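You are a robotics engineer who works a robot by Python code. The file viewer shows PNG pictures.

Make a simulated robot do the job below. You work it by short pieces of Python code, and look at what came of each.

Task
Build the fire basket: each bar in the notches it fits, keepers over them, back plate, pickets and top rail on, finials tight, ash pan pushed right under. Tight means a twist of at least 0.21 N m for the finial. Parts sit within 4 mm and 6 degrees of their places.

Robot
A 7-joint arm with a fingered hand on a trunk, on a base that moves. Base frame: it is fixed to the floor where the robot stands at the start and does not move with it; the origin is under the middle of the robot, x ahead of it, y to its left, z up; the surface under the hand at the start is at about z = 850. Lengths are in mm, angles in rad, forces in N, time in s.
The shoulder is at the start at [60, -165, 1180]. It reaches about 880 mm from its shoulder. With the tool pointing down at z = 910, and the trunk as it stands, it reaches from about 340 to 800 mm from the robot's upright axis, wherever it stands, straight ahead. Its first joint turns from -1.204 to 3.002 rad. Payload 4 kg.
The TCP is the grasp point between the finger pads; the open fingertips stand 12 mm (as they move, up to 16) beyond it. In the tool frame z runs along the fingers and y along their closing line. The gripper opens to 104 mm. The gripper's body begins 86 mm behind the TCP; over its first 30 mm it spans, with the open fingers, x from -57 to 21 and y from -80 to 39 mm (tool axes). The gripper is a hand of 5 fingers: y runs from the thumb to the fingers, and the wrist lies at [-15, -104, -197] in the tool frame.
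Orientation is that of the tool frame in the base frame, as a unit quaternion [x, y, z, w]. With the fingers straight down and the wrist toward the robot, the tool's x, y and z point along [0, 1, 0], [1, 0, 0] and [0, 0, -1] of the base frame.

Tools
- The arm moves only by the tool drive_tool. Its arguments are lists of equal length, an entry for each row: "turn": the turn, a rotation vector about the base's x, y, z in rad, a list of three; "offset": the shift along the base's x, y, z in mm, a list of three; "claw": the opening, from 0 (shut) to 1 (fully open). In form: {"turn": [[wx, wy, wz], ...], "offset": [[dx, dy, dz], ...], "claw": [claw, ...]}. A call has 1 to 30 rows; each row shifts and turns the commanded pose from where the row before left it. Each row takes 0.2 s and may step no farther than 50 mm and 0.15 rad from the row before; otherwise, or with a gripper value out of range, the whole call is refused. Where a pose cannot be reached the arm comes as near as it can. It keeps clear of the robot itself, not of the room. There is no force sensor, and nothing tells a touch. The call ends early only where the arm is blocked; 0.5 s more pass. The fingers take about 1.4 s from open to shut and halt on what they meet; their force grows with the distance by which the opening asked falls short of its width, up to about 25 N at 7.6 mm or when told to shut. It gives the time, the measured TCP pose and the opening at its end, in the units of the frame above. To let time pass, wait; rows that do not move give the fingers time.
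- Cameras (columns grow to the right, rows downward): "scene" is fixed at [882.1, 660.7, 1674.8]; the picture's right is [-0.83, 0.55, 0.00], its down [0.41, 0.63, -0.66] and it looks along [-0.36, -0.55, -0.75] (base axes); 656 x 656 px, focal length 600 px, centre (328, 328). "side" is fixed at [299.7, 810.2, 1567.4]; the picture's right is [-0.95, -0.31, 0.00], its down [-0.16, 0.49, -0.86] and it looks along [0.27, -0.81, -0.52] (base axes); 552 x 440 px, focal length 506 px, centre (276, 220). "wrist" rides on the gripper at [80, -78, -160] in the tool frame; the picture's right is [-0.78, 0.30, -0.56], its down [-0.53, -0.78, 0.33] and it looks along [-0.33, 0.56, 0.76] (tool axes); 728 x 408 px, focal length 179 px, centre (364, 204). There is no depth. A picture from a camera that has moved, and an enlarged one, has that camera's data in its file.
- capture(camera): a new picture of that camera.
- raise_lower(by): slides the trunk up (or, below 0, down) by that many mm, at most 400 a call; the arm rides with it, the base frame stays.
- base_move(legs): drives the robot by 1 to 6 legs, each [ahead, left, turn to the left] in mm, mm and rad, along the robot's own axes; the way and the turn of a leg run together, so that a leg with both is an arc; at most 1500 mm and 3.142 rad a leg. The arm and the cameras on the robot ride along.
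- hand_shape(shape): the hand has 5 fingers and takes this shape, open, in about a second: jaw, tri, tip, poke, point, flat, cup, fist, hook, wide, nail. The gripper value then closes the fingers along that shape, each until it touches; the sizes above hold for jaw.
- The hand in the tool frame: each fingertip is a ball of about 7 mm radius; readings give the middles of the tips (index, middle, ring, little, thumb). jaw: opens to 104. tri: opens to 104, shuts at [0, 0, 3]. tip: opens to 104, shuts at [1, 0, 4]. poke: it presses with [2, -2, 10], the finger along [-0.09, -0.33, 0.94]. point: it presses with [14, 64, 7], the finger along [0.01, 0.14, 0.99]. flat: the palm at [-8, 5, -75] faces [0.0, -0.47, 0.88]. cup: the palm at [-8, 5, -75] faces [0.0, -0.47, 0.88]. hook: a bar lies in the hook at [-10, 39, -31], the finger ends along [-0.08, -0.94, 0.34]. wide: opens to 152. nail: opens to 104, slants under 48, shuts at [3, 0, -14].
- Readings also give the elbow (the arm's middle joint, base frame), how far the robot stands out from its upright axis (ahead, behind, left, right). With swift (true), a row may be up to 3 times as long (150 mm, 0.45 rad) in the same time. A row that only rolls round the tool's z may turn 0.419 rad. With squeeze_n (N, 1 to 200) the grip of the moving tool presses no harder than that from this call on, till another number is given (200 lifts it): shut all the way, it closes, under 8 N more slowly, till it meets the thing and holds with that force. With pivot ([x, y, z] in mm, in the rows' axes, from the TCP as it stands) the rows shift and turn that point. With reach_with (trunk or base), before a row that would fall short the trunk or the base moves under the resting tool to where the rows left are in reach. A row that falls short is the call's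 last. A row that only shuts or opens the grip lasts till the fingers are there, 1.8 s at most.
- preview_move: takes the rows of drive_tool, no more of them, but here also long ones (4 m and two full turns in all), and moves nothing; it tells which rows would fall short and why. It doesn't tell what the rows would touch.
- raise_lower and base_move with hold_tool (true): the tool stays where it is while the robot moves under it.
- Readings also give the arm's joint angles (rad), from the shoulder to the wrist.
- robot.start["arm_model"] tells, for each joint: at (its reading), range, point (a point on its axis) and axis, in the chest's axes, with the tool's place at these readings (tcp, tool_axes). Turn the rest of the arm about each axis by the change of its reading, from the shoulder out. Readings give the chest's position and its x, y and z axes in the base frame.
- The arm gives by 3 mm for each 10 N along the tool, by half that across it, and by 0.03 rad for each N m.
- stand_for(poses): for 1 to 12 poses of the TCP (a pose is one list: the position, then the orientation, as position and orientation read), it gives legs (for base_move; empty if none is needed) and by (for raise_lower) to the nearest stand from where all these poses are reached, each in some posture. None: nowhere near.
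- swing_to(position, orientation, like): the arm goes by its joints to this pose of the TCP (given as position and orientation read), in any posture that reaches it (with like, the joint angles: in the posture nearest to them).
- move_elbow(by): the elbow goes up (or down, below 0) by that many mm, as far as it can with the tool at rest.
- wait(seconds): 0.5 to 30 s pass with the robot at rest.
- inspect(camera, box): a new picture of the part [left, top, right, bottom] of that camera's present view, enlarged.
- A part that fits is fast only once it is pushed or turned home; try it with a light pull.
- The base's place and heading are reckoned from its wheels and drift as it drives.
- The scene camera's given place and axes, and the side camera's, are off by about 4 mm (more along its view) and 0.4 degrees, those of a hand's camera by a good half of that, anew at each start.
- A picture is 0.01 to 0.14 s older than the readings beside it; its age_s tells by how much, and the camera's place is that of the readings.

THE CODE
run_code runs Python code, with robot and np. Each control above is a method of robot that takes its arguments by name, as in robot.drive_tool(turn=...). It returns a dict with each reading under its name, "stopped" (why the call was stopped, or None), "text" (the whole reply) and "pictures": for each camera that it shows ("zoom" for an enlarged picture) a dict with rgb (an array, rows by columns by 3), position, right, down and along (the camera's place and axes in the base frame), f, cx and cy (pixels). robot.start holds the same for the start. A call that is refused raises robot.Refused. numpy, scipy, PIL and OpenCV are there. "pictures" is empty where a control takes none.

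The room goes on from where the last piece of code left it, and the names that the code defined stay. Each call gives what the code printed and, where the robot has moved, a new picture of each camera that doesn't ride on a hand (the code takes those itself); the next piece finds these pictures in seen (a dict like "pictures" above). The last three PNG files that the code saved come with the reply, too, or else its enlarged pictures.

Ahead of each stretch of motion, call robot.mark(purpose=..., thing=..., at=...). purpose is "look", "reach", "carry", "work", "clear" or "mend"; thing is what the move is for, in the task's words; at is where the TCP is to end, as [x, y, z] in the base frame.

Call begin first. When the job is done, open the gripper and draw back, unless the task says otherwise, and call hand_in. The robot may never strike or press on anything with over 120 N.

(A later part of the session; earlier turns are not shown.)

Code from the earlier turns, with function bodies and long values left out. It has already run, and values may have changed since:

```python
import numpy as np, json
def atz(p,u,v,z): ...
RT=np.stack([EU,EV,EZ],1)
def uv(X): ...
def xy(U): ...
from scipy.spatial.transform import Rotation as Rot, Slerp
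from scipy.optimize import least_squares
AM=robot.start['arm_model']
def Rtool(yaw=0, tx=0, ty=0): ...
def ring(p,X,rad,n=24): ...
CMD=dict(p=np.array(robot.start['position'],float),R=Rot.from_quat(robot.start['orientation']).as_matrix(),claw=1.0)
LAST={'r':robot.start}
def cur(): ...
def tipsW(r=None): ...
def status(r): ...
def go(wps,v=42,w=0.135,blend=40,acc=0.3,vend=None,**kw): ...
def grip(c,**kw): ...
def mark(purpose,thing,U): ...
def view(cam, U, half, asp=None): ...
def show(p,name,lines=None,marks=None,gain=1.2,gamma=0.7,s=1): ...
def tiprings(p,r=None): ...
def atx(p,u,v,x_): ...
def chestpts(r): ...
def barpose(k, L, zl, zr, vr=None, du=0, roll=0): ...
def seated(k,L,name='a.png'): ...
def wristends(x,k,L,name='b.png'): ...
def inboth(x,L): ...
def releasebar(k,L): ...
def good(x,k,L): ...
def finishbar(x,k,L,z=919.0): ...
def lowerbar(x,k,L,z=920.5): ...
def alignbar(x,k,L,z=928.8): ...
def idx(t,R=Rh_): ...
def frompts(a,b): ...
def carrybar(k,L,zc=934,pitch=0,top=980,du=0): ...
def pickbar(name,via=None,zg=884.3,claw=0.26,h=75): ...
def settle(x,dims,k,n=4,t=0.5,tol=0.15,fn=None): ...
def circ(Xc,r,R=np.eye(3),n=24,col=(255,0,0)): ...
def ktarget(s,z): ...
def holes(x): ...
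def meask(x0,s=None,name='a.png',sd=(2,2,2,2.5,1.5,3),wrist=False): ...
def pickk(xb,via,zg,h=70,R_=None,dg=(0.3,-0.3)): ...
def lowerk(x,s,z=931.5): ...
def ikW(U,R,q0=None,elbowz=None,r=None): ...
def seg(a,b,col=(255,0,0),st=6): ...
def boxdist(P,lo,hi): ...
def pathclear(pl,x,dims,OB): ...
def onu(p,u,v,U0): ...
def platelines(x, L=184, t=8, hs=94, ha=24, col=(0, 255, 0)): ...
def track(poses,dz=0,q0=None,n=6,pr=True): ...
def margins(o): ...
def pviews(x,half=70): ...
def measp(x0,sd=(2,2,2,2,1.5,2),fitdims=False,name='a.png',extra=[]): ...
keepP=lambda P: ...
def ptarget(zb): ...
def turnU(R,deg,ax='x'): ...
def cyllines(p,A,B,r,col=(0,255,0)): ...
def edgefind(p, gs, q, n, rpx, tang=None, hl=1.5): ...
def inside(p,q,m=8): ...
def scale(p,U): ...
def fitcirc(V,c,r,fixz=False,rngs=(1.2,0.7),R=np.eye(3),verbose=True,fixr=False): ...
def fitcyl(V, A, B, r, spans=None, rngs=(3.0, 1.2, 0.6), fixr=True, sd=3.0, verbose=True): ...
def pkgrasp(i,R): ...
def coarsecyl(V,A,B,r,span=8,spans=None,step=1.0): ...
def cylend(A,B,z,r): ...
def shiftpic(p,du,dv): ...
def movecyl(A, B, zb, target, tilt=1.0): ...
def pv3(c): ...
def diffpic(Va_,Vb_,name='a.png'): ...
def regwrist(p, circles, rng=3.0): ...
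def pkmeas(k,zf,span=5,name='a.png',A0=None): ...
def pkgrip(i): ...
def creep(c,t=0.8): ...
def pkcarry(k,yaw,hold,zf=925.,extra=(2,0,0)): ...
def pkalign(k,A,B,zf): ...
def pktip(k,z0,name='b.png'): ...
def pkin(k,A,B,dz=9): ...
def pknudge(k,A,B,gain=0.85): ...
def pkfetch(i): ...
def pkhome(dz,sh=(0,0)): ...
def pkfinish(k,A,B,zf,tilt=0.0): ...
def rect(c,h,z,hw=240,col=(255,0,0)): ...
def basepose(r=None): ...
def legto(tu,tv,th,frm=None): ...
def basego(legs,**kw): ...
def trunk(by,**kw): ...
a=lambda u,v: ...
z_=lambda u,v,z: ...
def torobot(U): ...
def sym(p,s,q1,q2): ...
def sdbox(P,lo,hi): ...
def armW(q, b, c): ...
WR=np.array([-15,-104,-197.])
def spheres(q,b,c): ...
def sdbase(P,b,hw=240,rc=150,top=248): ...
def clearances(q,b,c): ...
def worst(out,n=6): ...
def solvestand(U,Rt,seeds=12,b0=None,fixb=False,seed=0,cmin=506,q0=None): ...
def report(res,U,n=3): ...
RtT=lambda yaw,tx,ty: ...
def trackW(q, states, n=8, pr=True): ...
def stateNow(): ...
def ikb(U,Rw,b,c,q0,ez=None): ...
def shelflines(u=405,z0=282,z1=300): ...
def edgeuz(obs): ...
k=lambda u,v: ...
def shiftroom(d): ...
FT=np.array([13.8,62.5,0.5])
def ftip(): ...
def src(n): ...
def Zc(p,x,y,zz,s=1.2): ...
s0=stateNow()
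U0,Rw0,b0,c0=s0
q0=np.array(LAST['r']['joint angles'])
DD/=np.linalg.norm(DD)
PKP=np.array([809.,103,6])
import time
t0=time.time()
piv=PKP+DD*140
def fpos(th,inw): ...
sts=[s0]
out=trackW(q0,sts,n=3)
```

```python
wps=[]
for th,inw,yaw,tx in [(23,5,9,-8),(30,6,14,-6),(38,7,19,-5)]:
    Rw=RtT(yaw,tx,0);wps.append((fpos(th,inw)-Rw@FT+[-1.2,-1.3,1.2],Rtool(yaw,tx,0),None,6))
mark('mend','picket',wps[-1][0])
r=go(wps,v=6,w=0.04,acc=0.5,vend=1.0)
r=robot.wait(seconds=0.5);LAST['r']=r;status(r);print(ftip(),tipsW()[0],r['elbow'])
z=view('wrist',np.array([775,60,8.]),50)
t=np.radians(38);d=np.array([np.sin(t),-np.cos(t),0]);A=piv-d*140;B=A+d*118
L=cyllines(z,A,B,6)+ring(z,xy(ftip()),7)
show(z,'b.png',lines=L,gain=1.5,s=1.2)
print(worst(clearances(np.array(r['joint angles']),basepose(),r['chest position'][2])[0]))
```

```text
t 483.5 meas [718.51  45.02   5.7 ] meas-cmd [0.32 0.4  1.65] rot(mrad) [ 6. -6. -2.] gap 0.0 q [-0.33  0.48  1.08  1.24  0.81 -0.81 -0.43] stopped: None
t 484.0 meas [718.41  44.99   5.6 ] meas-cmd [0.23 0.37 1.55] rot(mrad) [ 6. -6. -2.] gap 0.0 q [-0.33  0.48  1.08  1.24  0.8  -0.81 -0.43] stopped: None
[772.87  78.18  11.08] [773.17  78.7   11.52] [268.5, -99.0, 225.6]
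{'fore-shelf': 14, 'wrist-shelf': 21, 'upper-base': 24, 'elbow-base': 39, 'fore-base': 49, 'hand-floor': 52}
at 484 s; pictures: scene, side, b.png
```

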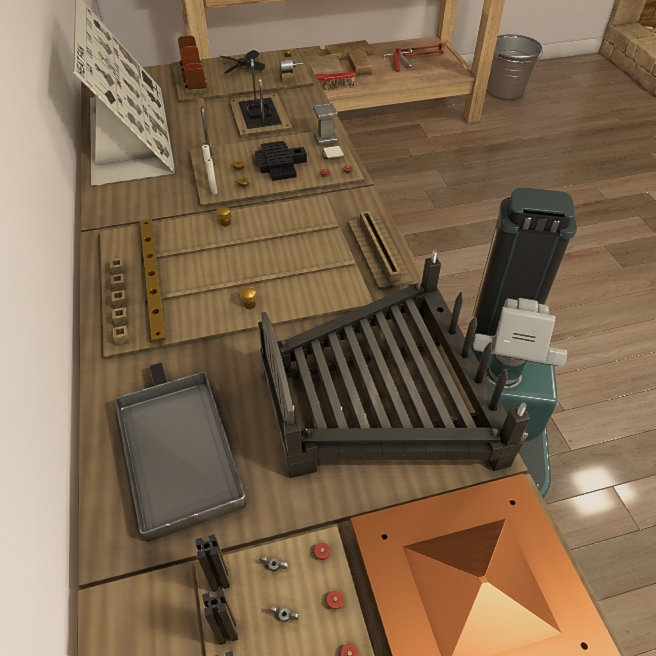

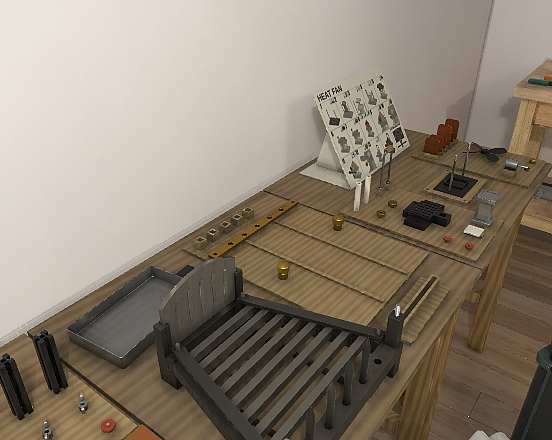

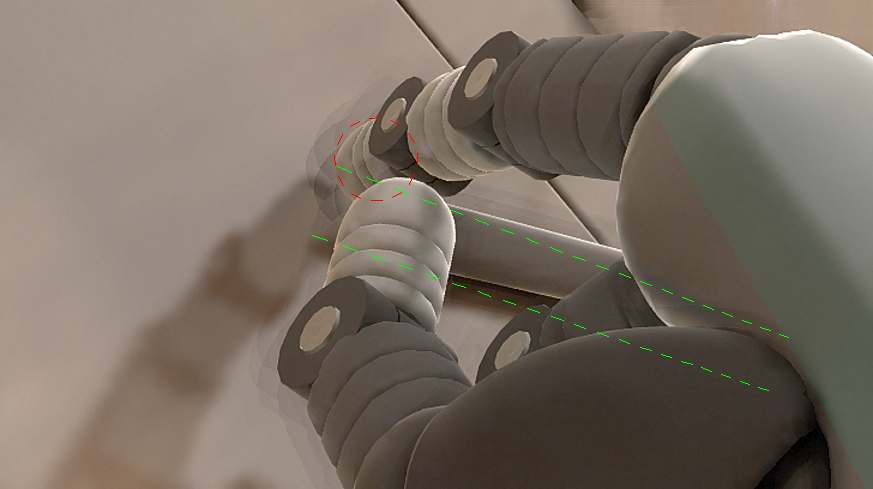

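```python
def rodfit(p,e1,e2,s=1.2,zc=6):
    # two silhouette edges given by two pixels each -> the axis at height zc
    o=uv(p['position']);ns=[]
    for e in(e1,e2):
        a,b=[uv(atz(p,x/s,y/s,zc))-o for x,y in e];n=np.cross(a,b);n/=np.linalg.norm(n);ns.append(n if n[2]>0 else -n)
    n=ns[0]+ns[1];n/=np.linalg.norm(n);d=np.cross(n,[0,0,1]);d/=np.linalg.norm(d)
    m=np.mean([uv(atz(p,x/s,y/s,zc)) for x,y in e1+e2],0);h=np.r_[n[:2],0]
    m=m-h*((m-o)@n)/(h@n)
    return m,d*(1 if d[0]>0 else -1),abs((m-o)@ns[0])
m,d,rad=rodfit(z,[(452,203),(620,249)],[(450,274),(560,298)])
print(m,d,np.degrees(np.arctan2(d[0],-d[1])),rad)
s0=stateNow();U0,Rw0,b0,c0=s0;q0=np.array(LAST['r']['joint angles'])
Ua=U0+[12,6,14];Ra=RtT(21,-4,-3)
th=np.degrees(np.arctan2(d[0],-d[1]));Pp=m+d*((ftip()-m)@d-7);print('point',Pp)
for ty,s_ in [(-30,54),(-35,54),(-35,45)]:
    Rg=RtT(th,0,ty);G=Pp+d*s_+[0,0,2]-Rg@np.array([3,0,-14])
    print(ty,'wrist',(G+Rg@WR).round(0))
    trackW(q0,[s0,(Ua,Ra,b0,c0),(G+[-25,0,26],Rg,b0,c0),(G,Rg,b0,c0)],n=3)
    report(solvestand(G,Rg,seeds=1,b0=b0,fixb=True,q0=q0),G,1)
```

```text
[792.63  45.52   6.  ] [ 0.7  -0.72  0.  ] 44.14693098141216 6.035146219385596
point [761.84  77.23   6.  ]
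-30 wrist [672.  21. 175.]
[730.  51.  18.] q [-0.32  0.53  1.05  1.22  0.75 -0.84 -0.41] err 0.0 jm 0.82 |q6| 0.82 elbow [302.  -5. 237.] {'fore-shelf': 2, 'wrist-shelf': 7, 'upper-base': 30, 'elbow-base': 46}
[781.  32.  23.] q [-0.37  0.67  0.86  1.1   0.74 -0.61 -0.79] err 0.0 jm 0.78 |q6| 0.61 elbow [335. -19. 264.] {'fore-shelf': -20, 'wrist-shelf': 7, 'elbow-shelf': 18, 'upper-shelf': 26}
[806.  32.  -3.] q [-0.24  0.74  0.78  0.85  0.86 -0.51 -0.96] err 0.0 jm 0.81 |q6| 0.51 elbow [366.   7. 272.] {'fore-shelf': -27, 'elbow-shelf': -14, 'upper-shelf': -6, 'wrist-shelf': 22}
cost 466 q [ 0.05  0.57  1.25  0.89  0.53 -0.71 -1.34] base [ -6. 166.  65. 506.] err 2.9 {'fore-shelf': 7, 'elbow-shelf': 12, 'upper-shelf': 20, 'hand-floor': 37, 'upper-base': 40, 'wrist-shelf': 41}
-35 wrist [662.  31. 168.]
[730.  51.  18.] q [-0.32  0.53  1.05  1.22  0.75 -0.84 -0.41] err 0.0 jm 0.82 |q6| 0.82 elbow [302.  -5. 237.] {'fore-shelf': 2, 'wrist-shelf': 7, 'upper-base': 30, 'elbow-base': 46}
[782.  31.  24.] q [-0.37  0.64  0.84  1.14  0.59 -0.56 -0.72] err 0.0 jm 0.78 |q6| 0.56 elbow [326. -18. 258.] {'fore-shelf': -13, 'wrist-shelf': 8, 'elbow-shelf': 28, 'upper-shelf': 36}
[807.  31.  -2.] q [-0.26  0.72  0.75  0.9   0.7  -0.45 -0.83] err 0.0 jm 0.81 |q6| 0.45 elbow [358.   3. 267.] {'fore-shelf': -21, 'elbow-shelf': -5, 'upper-shelf': 3, 'wrist-shelf': 29}
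cost 250 q [ 0.03  0.54  1.21  0.93  0.5  -0.64 -1.32] base [ -6. 166.  65. 506.] err 1.7 {'fore-shelf': 15, 'elbow-shelf': 23, 'upper-shelf': 31, 'upper-base': 33, 'hand-floor': 35, 'hand-skirt': 46}
-35 wrist [656.  37. 168.]
[730.  51.  18.] q [-0.32  0.53  1.05  1.22  0.75 -0.84 -0.41] err 0.0 jm 0.82 |q6| 0.82 elbow [302.  -5. 237.] {'fore-shelf': 2, 'wrist-shelf': 7, 'upper-base': 30, 'elbow-base': 46}
[775.  37.  24.] q [-0.37  0.62  0.85  1.18  0.56 -0.58 -0.69] err 0.0 jm 0.78 |q6| 0.58 elbow [320. -18. 254.] {'fore-shelf': -8, 'wrist-shelf': 8, 'elbow-shelf': 35, 'upper-shelf': 43}
[800.  37.  -2.] q [-0.27  0.69  0.76  0.95  0.65 -0.46 -0.78] err 0.0 jm 0.81 |q6| 0.46 elbow [351.   2. 262.] {'fore-shelf': -16, 'elbow-shelf': 3, 'upper-shelf': 11, 'wrist-shelf': 29}
cost 431 q [-0.15  0.57  0.97  1.01  0.51 -0.57 -0.97] base [ -6. 166.  65. 507.] err 6.2 {'fore-shelf': 12, 'elbow-shelf': 31, 'hand-floor': 37, 'upper-shelf': 39, 'upper-base': 40, 'wrist-shelf': 45}
at 484 s; pictures: none, as the robot has not moved
```

```python
def swivel(q,dz,b,c):
    P0,Rq0,pts0=armW(q,b,c)
    def g(x):
        P,Rq,pts=armW(x,b,c);return np.r_[(P-P0)*3,Rot.from_matrix(Rq@Rq0.T).as_rotvec()*900,pts[3][2]-pts0[3][2]-dz]
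    return least_squares(g,q).x
Rg=RtT(th,0,-36);G=Pp+d*52+[0,0,2]-Rg@np.array([3,0,-14])
for dz in(-15,-22,-30):
    q1=swivel(q0,dz,b0,c0);print(dz,q1.round(2),worst(clearances(q1,b0,c0)[0],4))
    trackW(q1,[s0,(Ua,Ra,b0,c0),(G+[-15,-3,20],Rg,b0,c0),(G,Rg,b0,c0)],n=3)
```

```text
-15 [-0.22  0.43  1.2   1.24  0.72 -0.9  -0.54] {'upper-base': 9, 'wrist-shelf': 21, 'fore-shelf': 23, 'elbow-base': 26}
[730.  51.  18.] q [-0.21  0.48  1.16  1.22  0.66 -0.92 -0.52] err 0.0 jm 0.86 |q6| 0.90 elbow [302.  27. 221.] {'wrist-shelf': 7, 'fore-shelf': 12, 'upper-base': 15, 'elbow-base': 33}
[790.  29.  18.] q [-0.25  0.6   0.93  1.08  0.57 -0.58 -0.89] err 0.0 jm 0.90 |q6| 0.58 elbow [328.  10. 243.] {'fore-shelf': 0, 'wrist-shelf': 10, 'upper-base': 30, 'elbow-shelf': 31}
[805.  32.  -2.] q [-0.19  0.65  0.88  0.92  0.62 -0.5  -0.96] err 0.0 jm 0.88 |q6| 0.50 elbow [349.  23. 249.] {'fore-shelf': -6, 'elbow-shelf': 9, 'upper-shelf': 17, 'hand-floor': 34}
-22 [-0.14  0.41  1.28  1.24  0.65 -0.95 -0.62] {'upper-base': 2, 'elbow-base': 19, 'wrist-shelf': 21, 'fore-shelf': 28}
[730.  51.  18.] q [-0.13  0.45  1.24  1.22  0.6  -0.97 -0.6 ] err 0.0 jm 0.83 |q6| 0.95 elbow [304.  49. 214.] {'wrist-shelf': 7, 'upper-base': 8, 'fore-shelf': 17, 'elbow-base': 26}
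[790.  29.  18.] q [-0.19  0.56  1.01  1.08  0.54 -0.62 -0.99] err 0.0 jm 0.89 |q6| 0.62 elbow [326.  27. 233.] {'fore-shelf': 7, 'wrist-shelf': 10, 'upper-base': 21, 'elbow-shelf': 37}
[805.  32.  -2.] q [-0.13  0.61  0.96  0.92  0.59 -0.53 -1.06] err 0.0 jm 0.88 |q6| 0.53 elbow [347.  38. 241.] {'fore-shelf': 1, 'elbow-shelf': 15, 'upper-shelf': 23, 'hand-floor': 34}
-30 [ 0.04  0.37  1.46  1.24  0.51 -1.05 -0.8 ] {'upper-base': -7, 'elbow-base': 9, 'fore-base': 19, 'wrist-shelf': 21}
[730.  51.  18.] q [ 0.05  0.41  1.42  1.22  0.45 -1.06 -0.78] err 0.0 jm 0.80 |q6| 1.05 elbow [315.  98. 207.] {'upper-base': -1, 'wrist-shelf': 7, 'elbow-base': 16, 'fore-shelf': 21}
[790.  29.  18.] q [-0.04  0.49  1.18  1.08  0.47 -0.69 -1.21] err 0.0 jm 0.84 |q6| 0.69 elbow [326.  68. 219.] {'upper-base': 8, 'wrist-shelf': 10, 'fore-shelf': 18, 'elbow-base': 28}
[805.  32.  -2.] q [-0.    0.55  1.16  0.92  0.51 -0.6  -1.27] err 0.0 jm 0.88 |q6| 0.60 elbow [346.  73. 229.] {'fore-shelf': 11, 'elbow-shelf': 22, 'upper-base': 27, 'upper-shelf': 30}
at 484 s; pictures: none, as the robot has not moved
```

```python
mark('mend','picket',G)
r=robot.move_elbow(by=-22);LAST['r']=r;status(r);print(r['elbow'])
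print(worst(clearances(np.array(r['joint angles']),basepose(),r['chest position'][2])[0]))
s0=stateNow();U0,Rw0,b0,c0=s0;q0=np.array(LAST['r']['joint angles'])
Ua=U0+[20,2,14];Ra=RtT(27,-3,-13)
trackW(q0,[s0,(Ua,Ra,b0,c0)],n=3)
r=go([(Ua,Rtool(27,-3,-13),None)],v=14,w=0.07)
print(worst(clearances(np.array(r['joint angles']),basepose(),r['chest position'][2])[0]),ftip())
r=robot.hand_shape(shape='nail');LAST['r']=r;CMD['claw']=1.0;status(r);print(r['fingertips']);print(tipsW())
z=view('wrist',np.array([780,50,8.]),75)
L=cyllines(z,Pp,Pp+d*118,6)+tiprings(z)
show(z,'b.png',lines=L,gain=1.5,s=1.2)
```

```text
t 485.0 meas [719.01  44.77   5.4 ] meas-cmd [0.83 0.15 1.35] rot(mrad) [ 3. -4. -4.] gap 0.0 q [-0.16  0.42  1.25  1.23  0.67 -0.94 -0.6 ] stopped: None
[290.9, -55.5, 209.8]
{'upper-base': 5, 'wrist-shelf': 21, 'elbow-base': 22, 'fore-shelf': 26, 'fore-base': 32, 'hand-floor': 52}
[738.  47.  18.] q [-0.17  0.46  1.15  1.24  0.54 -0.9  -0.64] err 0.0 jm 0.84 |q6| 0.90 elbow [303.  39. 216.] {'wrist-shelf': 7, 'upper-base': 10, 'fore-shelf': 16, 'elbow-base': 28}
t 486.8 meas [739.59  47.88  18.7 ] meas-cmd [1.41 1.25 0.65] rot(mrad) [ 6.  1. -2.] gap 0.0 q [-0.17  0.46  1.14  1.26  0.53 -0.9  -0.63] stopped: None
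{'wrist-shelf': 4, 'upper-base': 14, 'fore-shelf': 15, 'elbow-base': 34, 'fore-base': 44, 'hand-shelf': 51} [789.39  88.1   18.54]
t 487.7 meas [739.37  47.91  18.5 ] meas-cmd [1.19 1.29 0.45] rot(mrad) [ 6.  3. -3.] gap 92.9 q [-0.17  0.46  1.14  1.26  0.53 -0.9  -0.63] stopped: None
[[1.0, 59.2, 2.1], [-9.0, -3.9, -47.8], [-25.4, -8.4, -57.3], [-36.0, -8.9, -64.0], [0.7, -56.7, 3.0]]
[[792.01  75.08  19.35]
 [732.87  46.47  66.84]
 [734.54  31.7   79.43]
 [737.69  23.34  88.25]
 [688.97  22.47  12.44]]
at 488 s; pictures: scene, side, b.png
```

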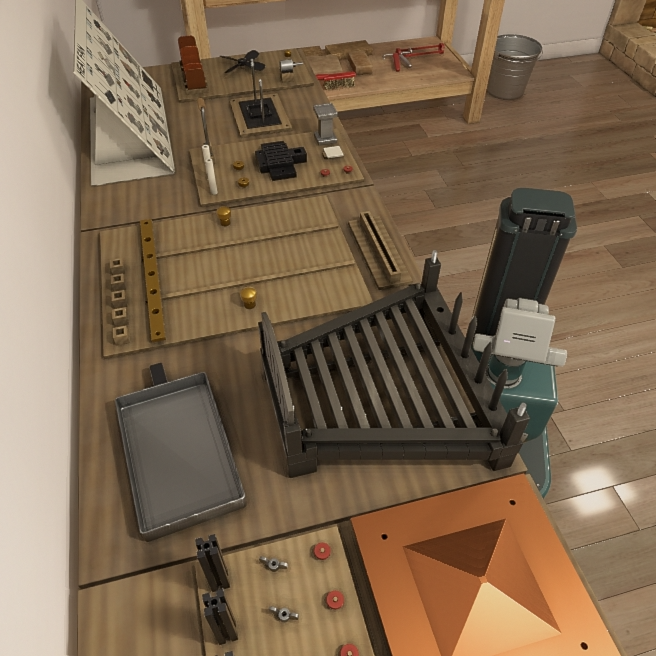

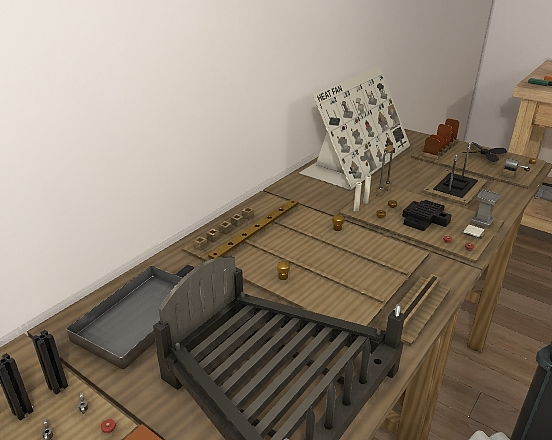

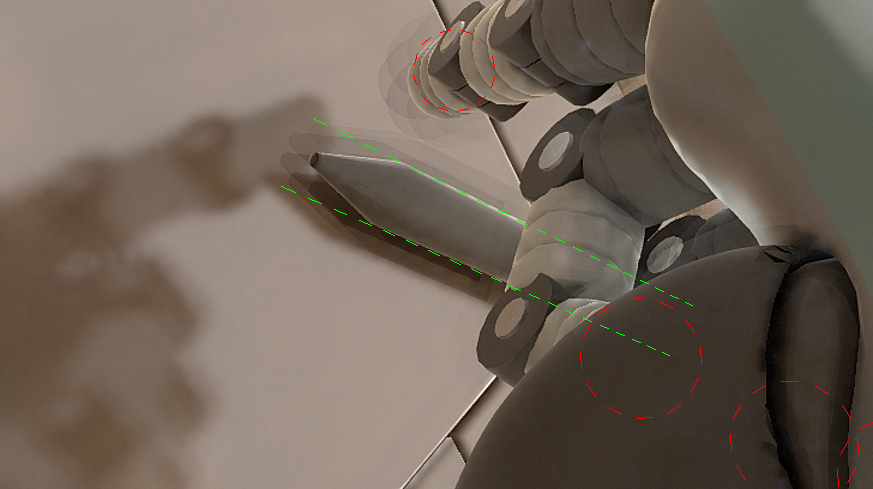

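```python
Pp=uv(atz(z,317/1.2,160/1.2,6));print(Pp)
m2,d2,rad=rodfit(z,[(405,161),(520,222)],[(378,226),(508,283)]);print(m2,d2,rad,np.degrees(np.arctan2(d2[0],-d2[1])))
Pp=m+d*((Pp-m)@d);print(Pp)
GP=Pp+d*53
Rg=RtT(th,0,-36);G=GP+[0,0,2]-Rg@np.array([3,0,-14]);print(G)
s0=stateNow();U0,Rw0,b0,c0=s0;q0=np.array(LAST['r']['joint angles'])
Upre=G+[-14,-8,20]
trackW(q0,[s0,(Upre,Rg,b0,c0)],n=4)
r=go([(Upre,Rtool(th,0,-36),0.27)],v=16,w=0.08)
r=robot.wait(seconds=0.5);LAST['r']=r;status(r);print(r['fingertips']);print(tipsW()[[0,4]],r['elbow'])
print(worst(clearances(np.array(r['joint angles']),basepose(),r['chest position'][2])[0]))
z=view('wrist',GP+[-10,10,5],50)
L=cyllines(z,Pp,Pp+d*118,6)+tiprings(z)
show(z,'b.png',lines=L,gain=1.5,s=1.2)
```

```text
[765.09  74.29   6.  ]
[789.9   48.71   6.  ] [ 0.69 -0.73  0.  ] 5.875442084512015 43.43971635843582
[764.89  74.1    6.  ]
[809.23  28.42  -1.56]
[795.  20.  18.] q [-0.22  0.59  0.98  1.04  0.59 -0.59 -0.99] err 0.0 jm 0.90 |q6| 0.59 elbow [332.  18. 241.] {'fore-shelf': 1, 'wrist-shelf': 11, 'upper-base': 24, 'elbow-shelf': 28}
t 490.5 meas [797.33  20.73  19.1 ] meas-cmd [2.1  0.31 0.66] rot(mrad) [-0.  4.  2.] gap 30.4 q [-0.21  0.58  0.99  1.07  0.58 -0.61 -0.99] stopped: None
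t 491.0 meas [797.27  20.61  19.1 ] meas-cmd [2.04 0.19 0.66] rot(mrad) [-0.  4.  2.] gap 28.9 q [-0.21  0.58  0.99  1.07  0.58 -0.61 -0.99] stopped: None
[[2.5, 20.3, -13.9], [-9.0, -3.5, -46.9], [-25.3, -7.0, -56.3], [-36.2, -8.1, -62.1], [1.9, -22.2, -15.0]]
[[804.73  42.08  28.84]
 [774.18  12.53  30.21]] [320.9, -87.9, 235.4]
{'fore-shelf': 2, 'wrist-shelf': 24, 'elbow-shelf': 30, 'upper-shelf': 38, 'upper-base': 45, 'hand-skirt': 57}
at 491 s; pictures: scene, side, b.png
```

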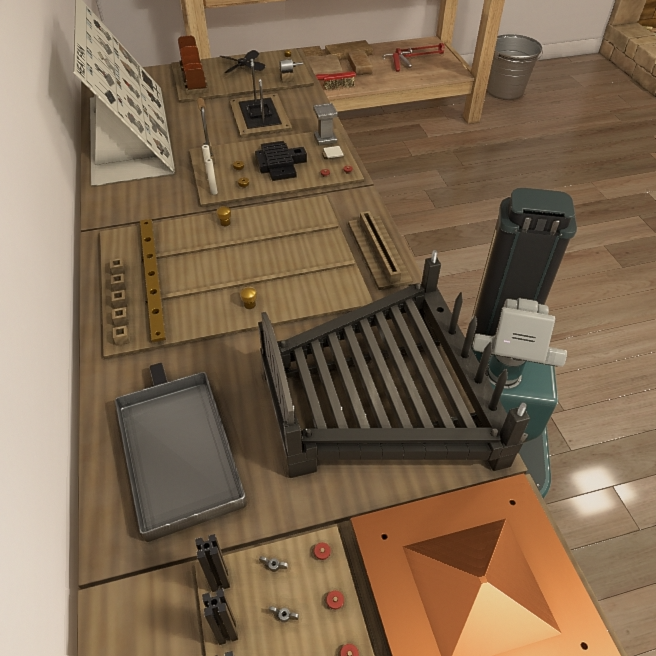

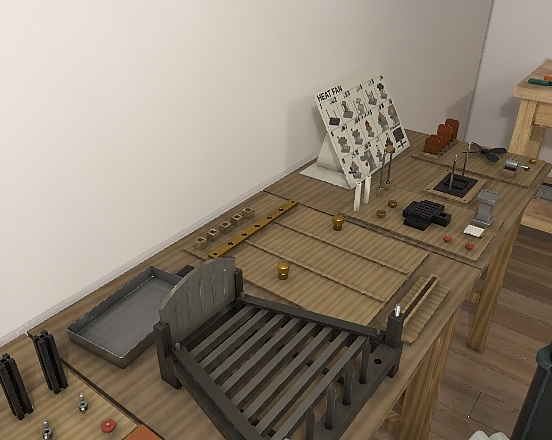

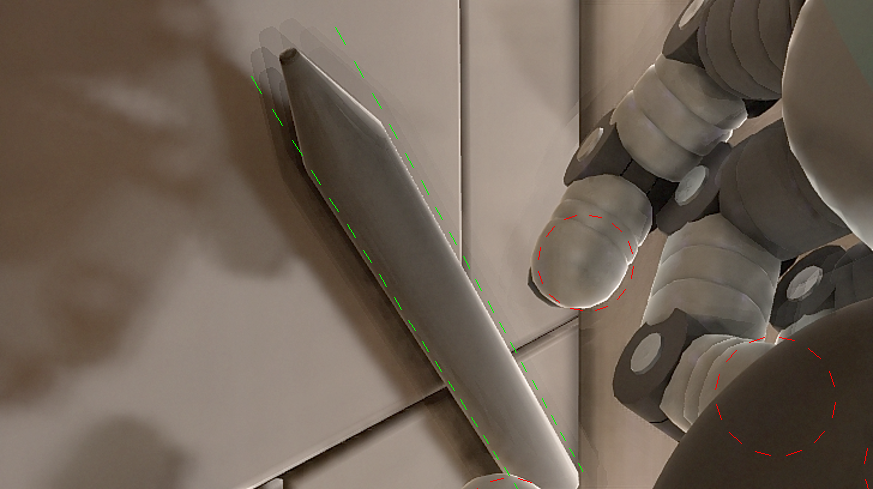

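```python
m3,d3,rad=rodfit(z,[(392,143),(577,470)],[(305,172),(498,468)]);print(m3,d3,rad,np.degrees(np.arctan2(d3[0],-d3[1])))
P3=uv(atz(z,289/1.2,57/1.2,6));P3=m3+d3*((P3-m3)@d3);print(P3)
GP=P3+d3*54
r=robot.move_elbow(by=-16);LAST['r']=r;status(r);print(r['elbow'])
print(worst(clearances(np.array(r['joint angles']),basepose(),r['chest position'][2])[0]))
tw=tipsW();mid=(tw[0]+tw[4])/2;print(mid,GP)
dl=np.r_[GP[:2],11.0]-mid
s0=stateNow();U0,Rw0,b0,c0=s0;q0=np.array(LAST['r']['joint angles'])
trackW(q0,[s0,(U0+[dl[0],dl[1],-8],Rw0,b0,c0),(U0+dl,Rw0,b0,c0)],n=2)
r=go([(U0+[dl[0],dl[1],-8],None,None,6),(U0+dl,None,0.23)],v=8)
r=robot.wait(seconds=0.5);LAST['r']=r;status(r);print(r['fingertips']);print(tipsW()[[0,4]],r['elbow'])
print(worst(clearances(np.array(r['joint angles']),basepose(),r['chest position'][2])[0]))
z=view('wrist',GP+[-6,6,3],50)
L=cyllines(z,P3,P3+d3*118,6)+tiprings(z)
show(z,'b.png',lines=L,gain=1.5,s=1.2)
```

```text
[808.48  27.39   6.  ] [ 0.7  -0.72  0.  ] 5.9686424155113205 44.18321061131942
[763.77  73.4    6.  ]
t 491.8 meas [797.2  20.8  19.1] meas-cmd [1.97 0.38 0.66] rot(mrad) [6. 4. 3.] gap 28.9 q [-0.09  0.53  1.13  1.07  0.52 -0.67 -1.17] stopped: None
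[331.5, -58.0, 223.1]
{'fore-shelf': 12, 'wrist-shelf': 25, 'upper-base': 31, 'elbow-shelf': 38, 'upper-shelf': 46, 'elbow-base': 54}
[789.39  27.42  29.57] [801.4   34.67   6.  ]
[807.  28.  10.] q [-0.05  0.57  1.11  0.95  0.53 -0.61 -1.19] err 0.0 jm 0.92 |q6| 0.61 elbow [345.  58. 233.] {'fore-shelf': 6, 'elbow-shelf': 20, 'upper-shelf': 28, 'wrist-shelf': 32}
[807.  28.  -0.] q [-0.05  0.58  1.1   0.91  0.55 -0.58 -1.22] err 0.0 jm 0.87 |q6| 0.58 elbow [348.  59. 234.] {'fore-shelf': 7, 'elbow-shelf': 18, 'upper-shelf': 26, 'hand-floor': 35}
t 493.8 meas [810.31  27.62  -0.7 ] meas-cmd [ 3.07 -0.05 -0.57] rot(mrad) [2. 5. 2.] gap 24.6 q [-0.05  0.57  1.09  0.93  0.55 -0.59 -1.2 ] stopped: None
t 494.3 meas [810.31  27.62  -0.6 ] meas-cmd [ 3.07 -0.05 -0.47] rot(mrad) [2. 5. 2.] gap 24.6 q [-0.05  0.57  1.09  0.93  0.55 -0.59 -1.2 ] stopped: None
[[2.9, 19.2, -14.1], [-7.9, -4.1, -46.8], [-25.4, -7.6, -55.5], [-36.2, -7.8, -62.2], [2.6, -19.9, -14.4]]
[[816.69  48.62   9.11]
 [788.74  21.28   9.62]] [346.6, -58.6, 231.6]
{'fore-shelf': 8, 'elbow-shelf': 20, 'upper-shelf': 28, 'hand-floor': 39, 'upper-base': 41, 'wrist-shelf': 43}
at 494 s; pictures: scene, side, b.png
```

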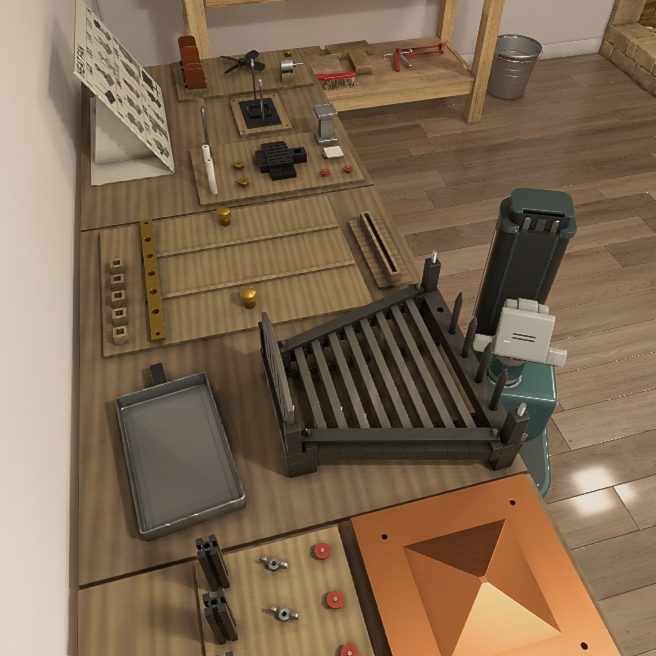

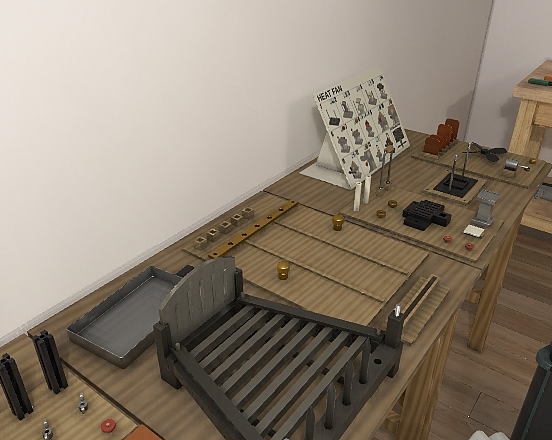

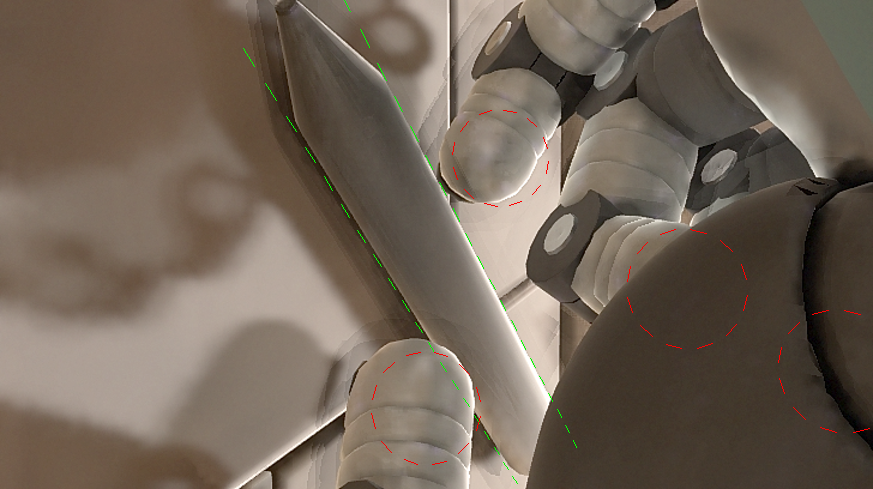

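```python
U0,R0_=cur()
r=go([(U0+[-0.7,-0.6,-2.6],None,None)],v=3,acc=1,vend=1)
print(tipsW()[[0,4]])
r=grip(0.0,squeeze_n=5)
r=robot.wait(seconds=0.5);LAST['r']=r;status(r);print(r['fingertips']);print(tipsW()[[0,4]],r['elbow'])
z=view('wrist',GP+[-6,6,3],50)
L=cyllines(z,P3,P3+d3*118,6)+tiprings(z)
show(z,'b.png',lines=L,gain=1.5,s=1.2)
```

```text
t 495.1 meas [809.05  27.3   -1.2 ] meas-cmd [2.5  0.23 1.53] rot(mrad) [2. 5. 2.] gap 25.0 q [-0.05  0.57  1.09  0.93  0.55 -0.58 -1.21] stopped: None
[[815.42  48.3    8.51]
 [787.47  20.96   9.02]]
t 495.8 meas [810.18  28.    -1.2 ] meas-cmd [3.64 0.93 1.53] rot(mrad) [4. 1. 2.] gap 15.5 q [-0.04  0.57  1.09  0.93  0.55 -0.58 -1.21] stopped: None
t 496.3 meas [810.18  28.    -1.1 ] meas-cmd [3.64 0.93 1.63] rot(mrad) [4. 1. 2.] gap 8.5 q [-0.05  0.57  1.09  0.93  0.55 -0.58 -1.21] stopped: None
[[3.0, 10.8, -12.7], [-7.9, -4.1, -46.8], [-25.4, -7.6, -55.5], [-36.2, -7.8, -62.2], [1.5, -12.1, -14.7]]
[[811.03  42.59   7.46]
 [794.65  26.58   9.92]] [345.9, -57.1, 231.7]
at 496 s; pictures: scene, side, b.png
```

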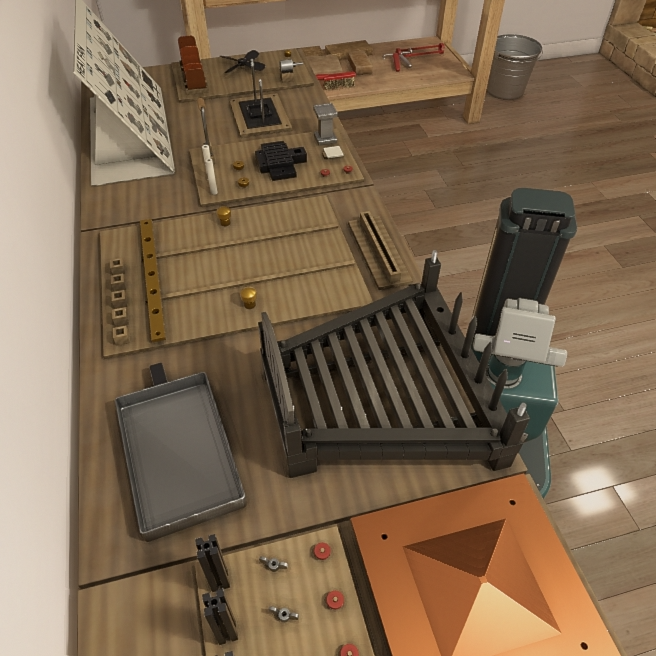

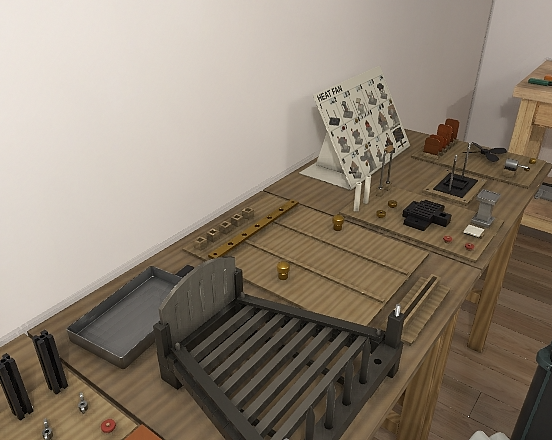

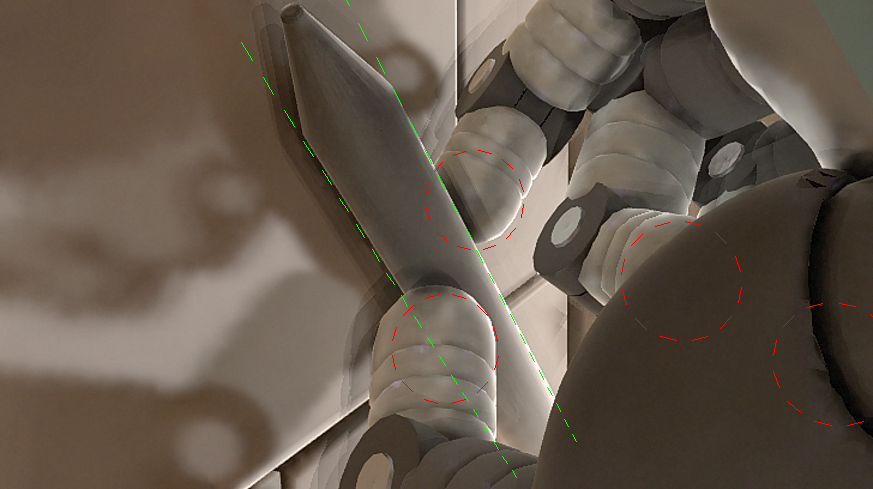

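```python
U0,R0_=cur()
mark('mend','picket',U0+[-14,0,22])
r=go([(U0+[0,0,10],None,None,4),(U0+[-14,0,22],None,None)],v=7)
r=robot.wait(seconds=0.8);LAST['r']=r;status(r);print(r['fingertips']);tw=tipsW();print(tw[[0,4]],r['elbow'])
print(worst(clearances(np.array(r['joint angles']),basepose(),r['chest position'][2])[0]))
mid=(tw[0]+tw[4])/2
z=view('wrist',mid+[-6,6,0],60)
A=mid-[0,0,2.5]-d3*55
L=cyllines(z,A,A+d3*118,6)+tiprings(z)
show(z,'b.png',lines=L,gain=1.5,s=1.2)
```

```text
t 498.6 meas [793.17  27.78  18.7 ] meas-cmd [ 0.63  0.71 -0.57] rot(mrad) [3. 3. 3.] gap 0.1 q [-0.08  0.51  1.13  1.1   0.49 -0.69 -1.15] stopped: None
t 499.4 meas [793.27  27.81  18.6 ] meas-cmd [ 0.72  0.74 -0.67] rot(mrad) [3. 3. 3.] gap 0.1 q [-0.08  0.51  1.13  1.1   0.49 -0.69 -1.15] stopped: None
[[4.5, 3.7, -13.5], [-10.0, -2.4, -56.5], [-25.1, -5.6, -63.0], [-37.6, -5.2, -68.6], [2.0, -7.8, -14.2]]
[[787.85  38.65  26.93]
 [780.75  29.45  28.95]] [327.7, -55.1, 222.5]
{'fore-shelf': 15, 'wrist-shelf': 23, 'upper-base': 26, 'elbow-shelf': 43, 'elbow-base': 48, 'upper-shelf': 51}
at 499 s; pictures: scene, side, b.png
```

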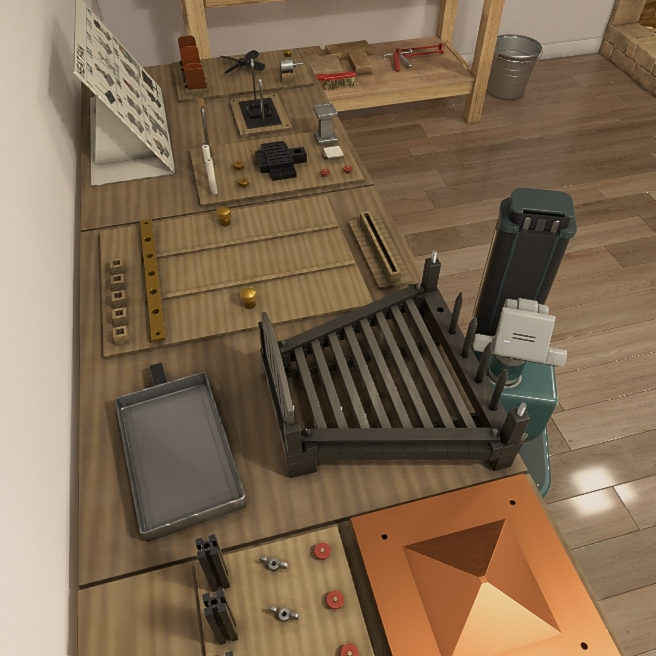

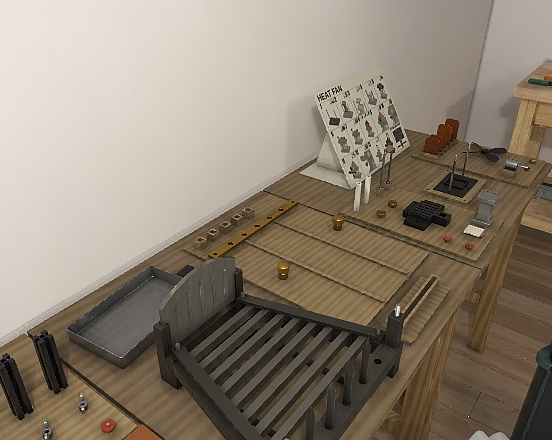

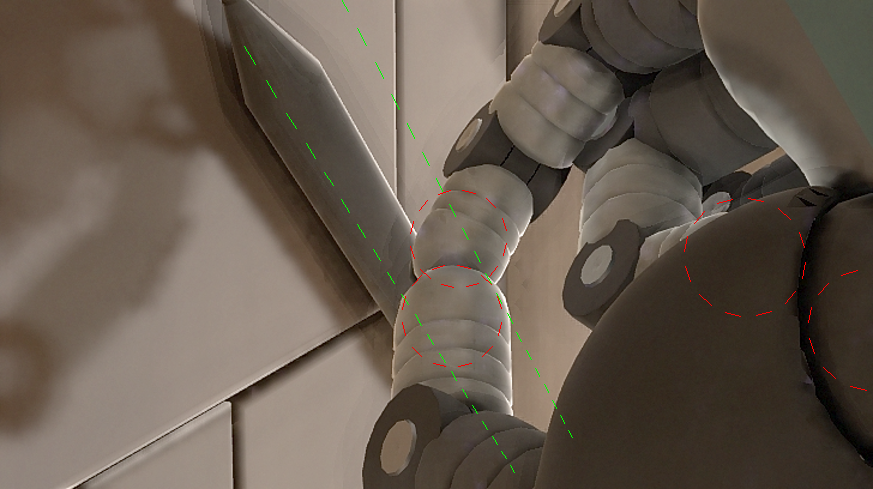

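```python
m4,d4,rad=rodfit(z,[(322,66),(412,228)],[(246,103),(392,325)]);print(m4,d4,rad,np.degrees(np.arctan2(d4[0],-d4[1])))
z2=view('wrist',mid+[-14,20,-10],80)
show(z2,'b.png',gain=1.5,s=1.2)
z3=view('wrist',mid,10)
show(z3,'a.png',gain=1.5,s=1.5,lines=tiprings(z3))
n3=np.array([-d3[1],d3[0],0]);print((m4-P3)@n3)
```

```text
[793.27  42.85   6.  ] [ 0.69 -0.73  0.  ] 5.785114436876775 43.53018460613339
-0.1322060732959974
at 499 s; pictures: b.png, a.png
```

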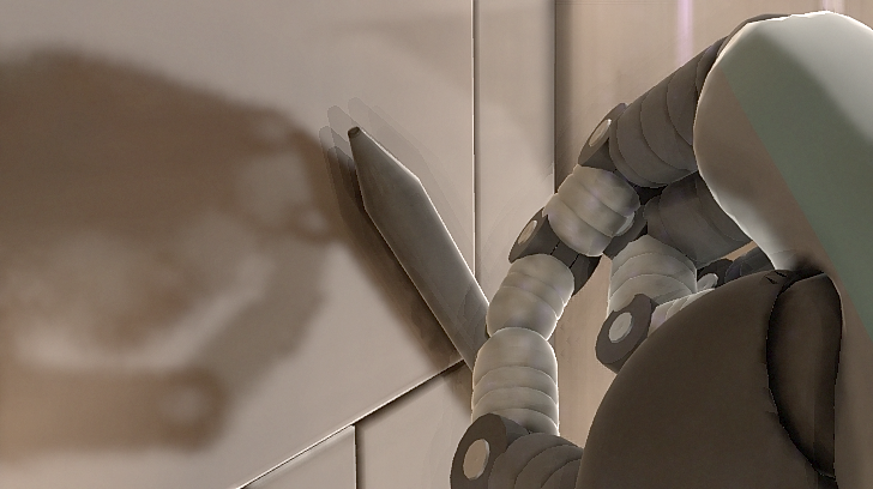

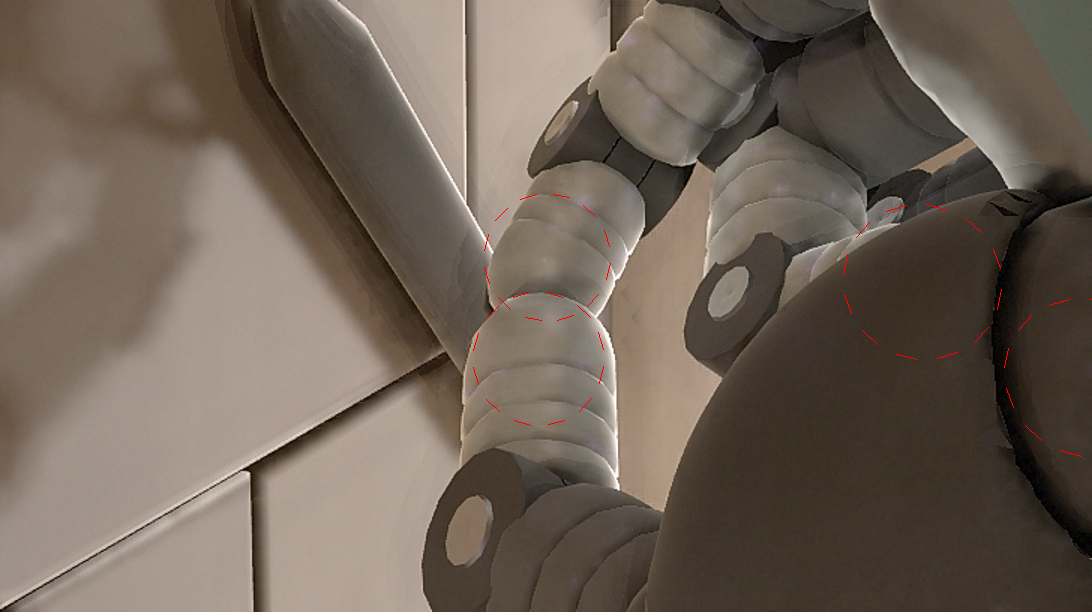

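```python
s0=stateNow();U0,Rw0,b0,c0=s0;q0=np.array(LAST['r']['joint angles'])
GP=P3+d3*56
Rg=RT.T@Rtool(44,-3.5,-34)
TM=np.array([2.7,-0.4,-14.2])
off=np.array([2.3,0.2,-0.5])
G=np.r_[GP[:2],10.0]-Rg@TM-off
trackW(q0,[s0,(G+[0,0,13],Rg,b0,c0),(G,Rg,b0,c0)],n=2)
mark('mend','picket',G)
r=go([(G+[-6,0,17],Rtool(44,-3,-35),0.2,3),(G+[0,0,13],Rtool(44,-3.5,-34),0.2,4),(G,None,0.2)],v=6)
r=robot.wait(seconds=0.5);LAST['r']=r;status(r);print(r['fingertips']);tw=tipsW();print(tw[[0,4]],r['elbow'],(tw[[0,4]]-P3)@n3)
print(worst(clearances(np.array(r['joint angles']),basepose(),r['chest position'][2])[0]))
z=view('wrist',GP+[-3,3,3],50)
L=cyllines(z,P3,P3+d3*118,6)+tiprings(z)
show(z,'b.png',lines=L,gain=1.5,s=1.2)
```

```text
[808.  26.  13.] q [-0.07  0.57  1.14  0.95  0.65 -0.61 -1.26] err 0.0 jm 0.91 |q6| 0.61 elbow [344.  54. 234.] {'fore-shelf': 6, 'elbow-shelf': 21, 'upper-shelf': 29, 'wrist-shelf': 32}
[808.  26.   0.] q [-0.06  0.58  1.13  0.89  0.68 -0.57 -1.3 ] err 0.0 jm 0.85 |q6| 0.57 elbow [347.  56. 235.] {'fore-shelf': 7, 'elbow-shelf': 18, 'upper-shelf': 26, 'hand-floor': 38}
t 501.9 meas [810.47  27.15   0.1 ] meas-cmd [ 2.16  0.72 -0.18] rot(mrad) [ 5. -4.  4.] gap 20.5 q [-0.07  0.57  1.12  0.93  0.68 -0.58 -1.28] stopped: None
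t 502.4 meas [810.6   27.08  -0.1 ] meas-cmd [ 2.29  0.66 -0.38] rot(mrad) [ 2. -1.  3.] gap 20.5 q [-0.07  0.57  1.11  0.93  0.68 -0.58 -1.28] stopped: None
[[2.8, 16.7, -13.8], [-8.7, -3.5, -47.0], [-24.6, -7.7, -56.7], [-35.4, -8.2, -62.4], [2.9, -19.4, -15.0]]
[[815.12  45.46  10.81]
 [788.71  20.85   9.48]] [344.7, -60.9, 231.0] [ 17.35 -18.74]
{'fore-shelf': 9, 'elbow-shelf': 22, 'upper-shelf': 30, 'upper-base': 41, 'hand-floor': 42, 'wrist-shelf': 46}
at 502 s; pictures: scene, side, b.png
```

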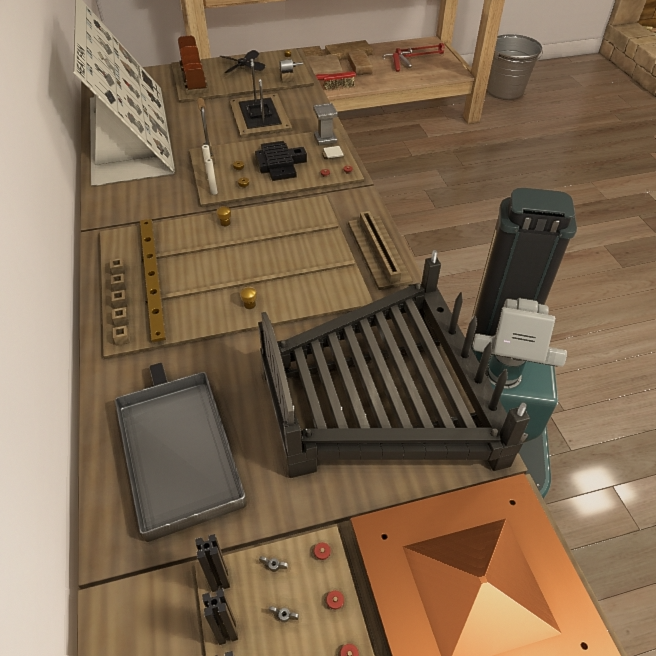

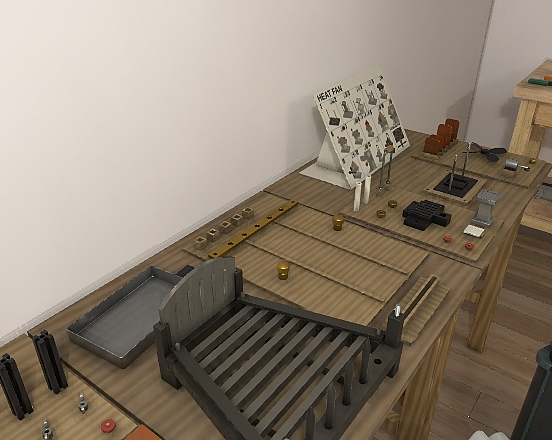

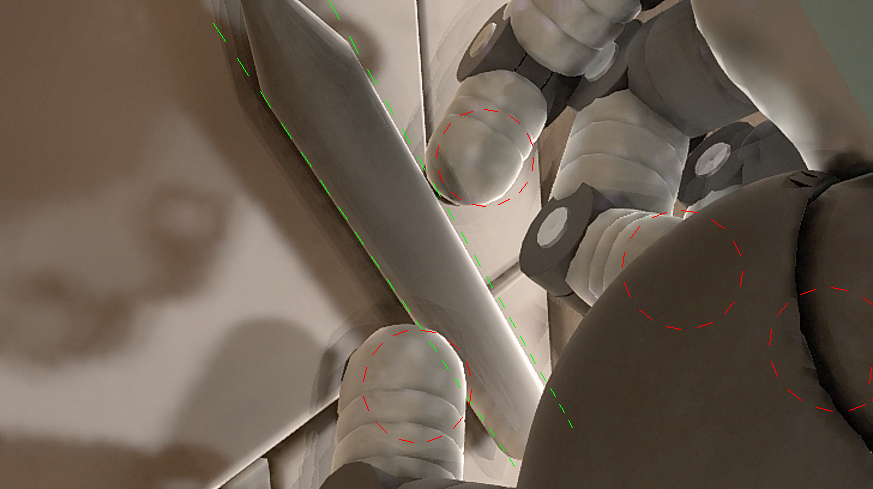

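```python
U0,R0_=cur()
r=go([(U0+[0.3,0.3,-2.8],None,None)],v=3,acc=1,vend=1)
print(tipsW()[[0,4]])
r=grip(0.0,squeeze_n=7)
r=robot.wait(seconds=1.0);LAST['r']=r;status(r);print(r['fingertips']);tw=tipsW();print(tw[[0,4]],(tw[[0,4]]-P3)@n3)
z=view('wrist',GP+[-3,3,3],50)
L=cyllines(z,P3,P3+d3*118,6)+tiprings(z)
show(z,'b.png',lines=L,gain=1.5,s=1.2)
```

```text
t 502.9 meas [809.65  26.13  -1.8 ] meas-cmd [ 1.04 -0.59  0.72] rot(mrad) [ 2. -1.  3.] gap 20.9 q [-0.06  0.57  1.11  0.92  0.68 -0.57 -1.28] stopped: None
[[814.17  44.51   9.11]
 [788.72  19.87   8.41]]
t 504.4 meas [809.9   26.01  -2.3 ] meas-cmd [ 1.3  -0.72  0.22] rot(mrad) [ 4. -1.  3.] gap 7.4 q [-0.06  0.57  1.11  0.91  0.69 -0.57 -1.29] stopped: None
t 505.4 meas [810.12  26.29  -1.9 ] meas-cmd [ 1.52 -0.44  0.62] rot(mrad) [ 4. -1.  3.] gap 6.2 q [-0.06  0.57  1.11  0.91  0.69 -0.57 -1.29] stopped: None
[[3.7, 9.5, -13.3], [-8.9, -2.4, -58.7], [-24.9, -5.1, -64.7], [-37.0, -6.2, -69.9], [2.1, -13.7, -15.2]]
[[809.19  40.02   7.67]
 [792.67  23.58   8.64]] [  9.31 -14.  ]
at 505 s; pictures: scene, side, b.png
```

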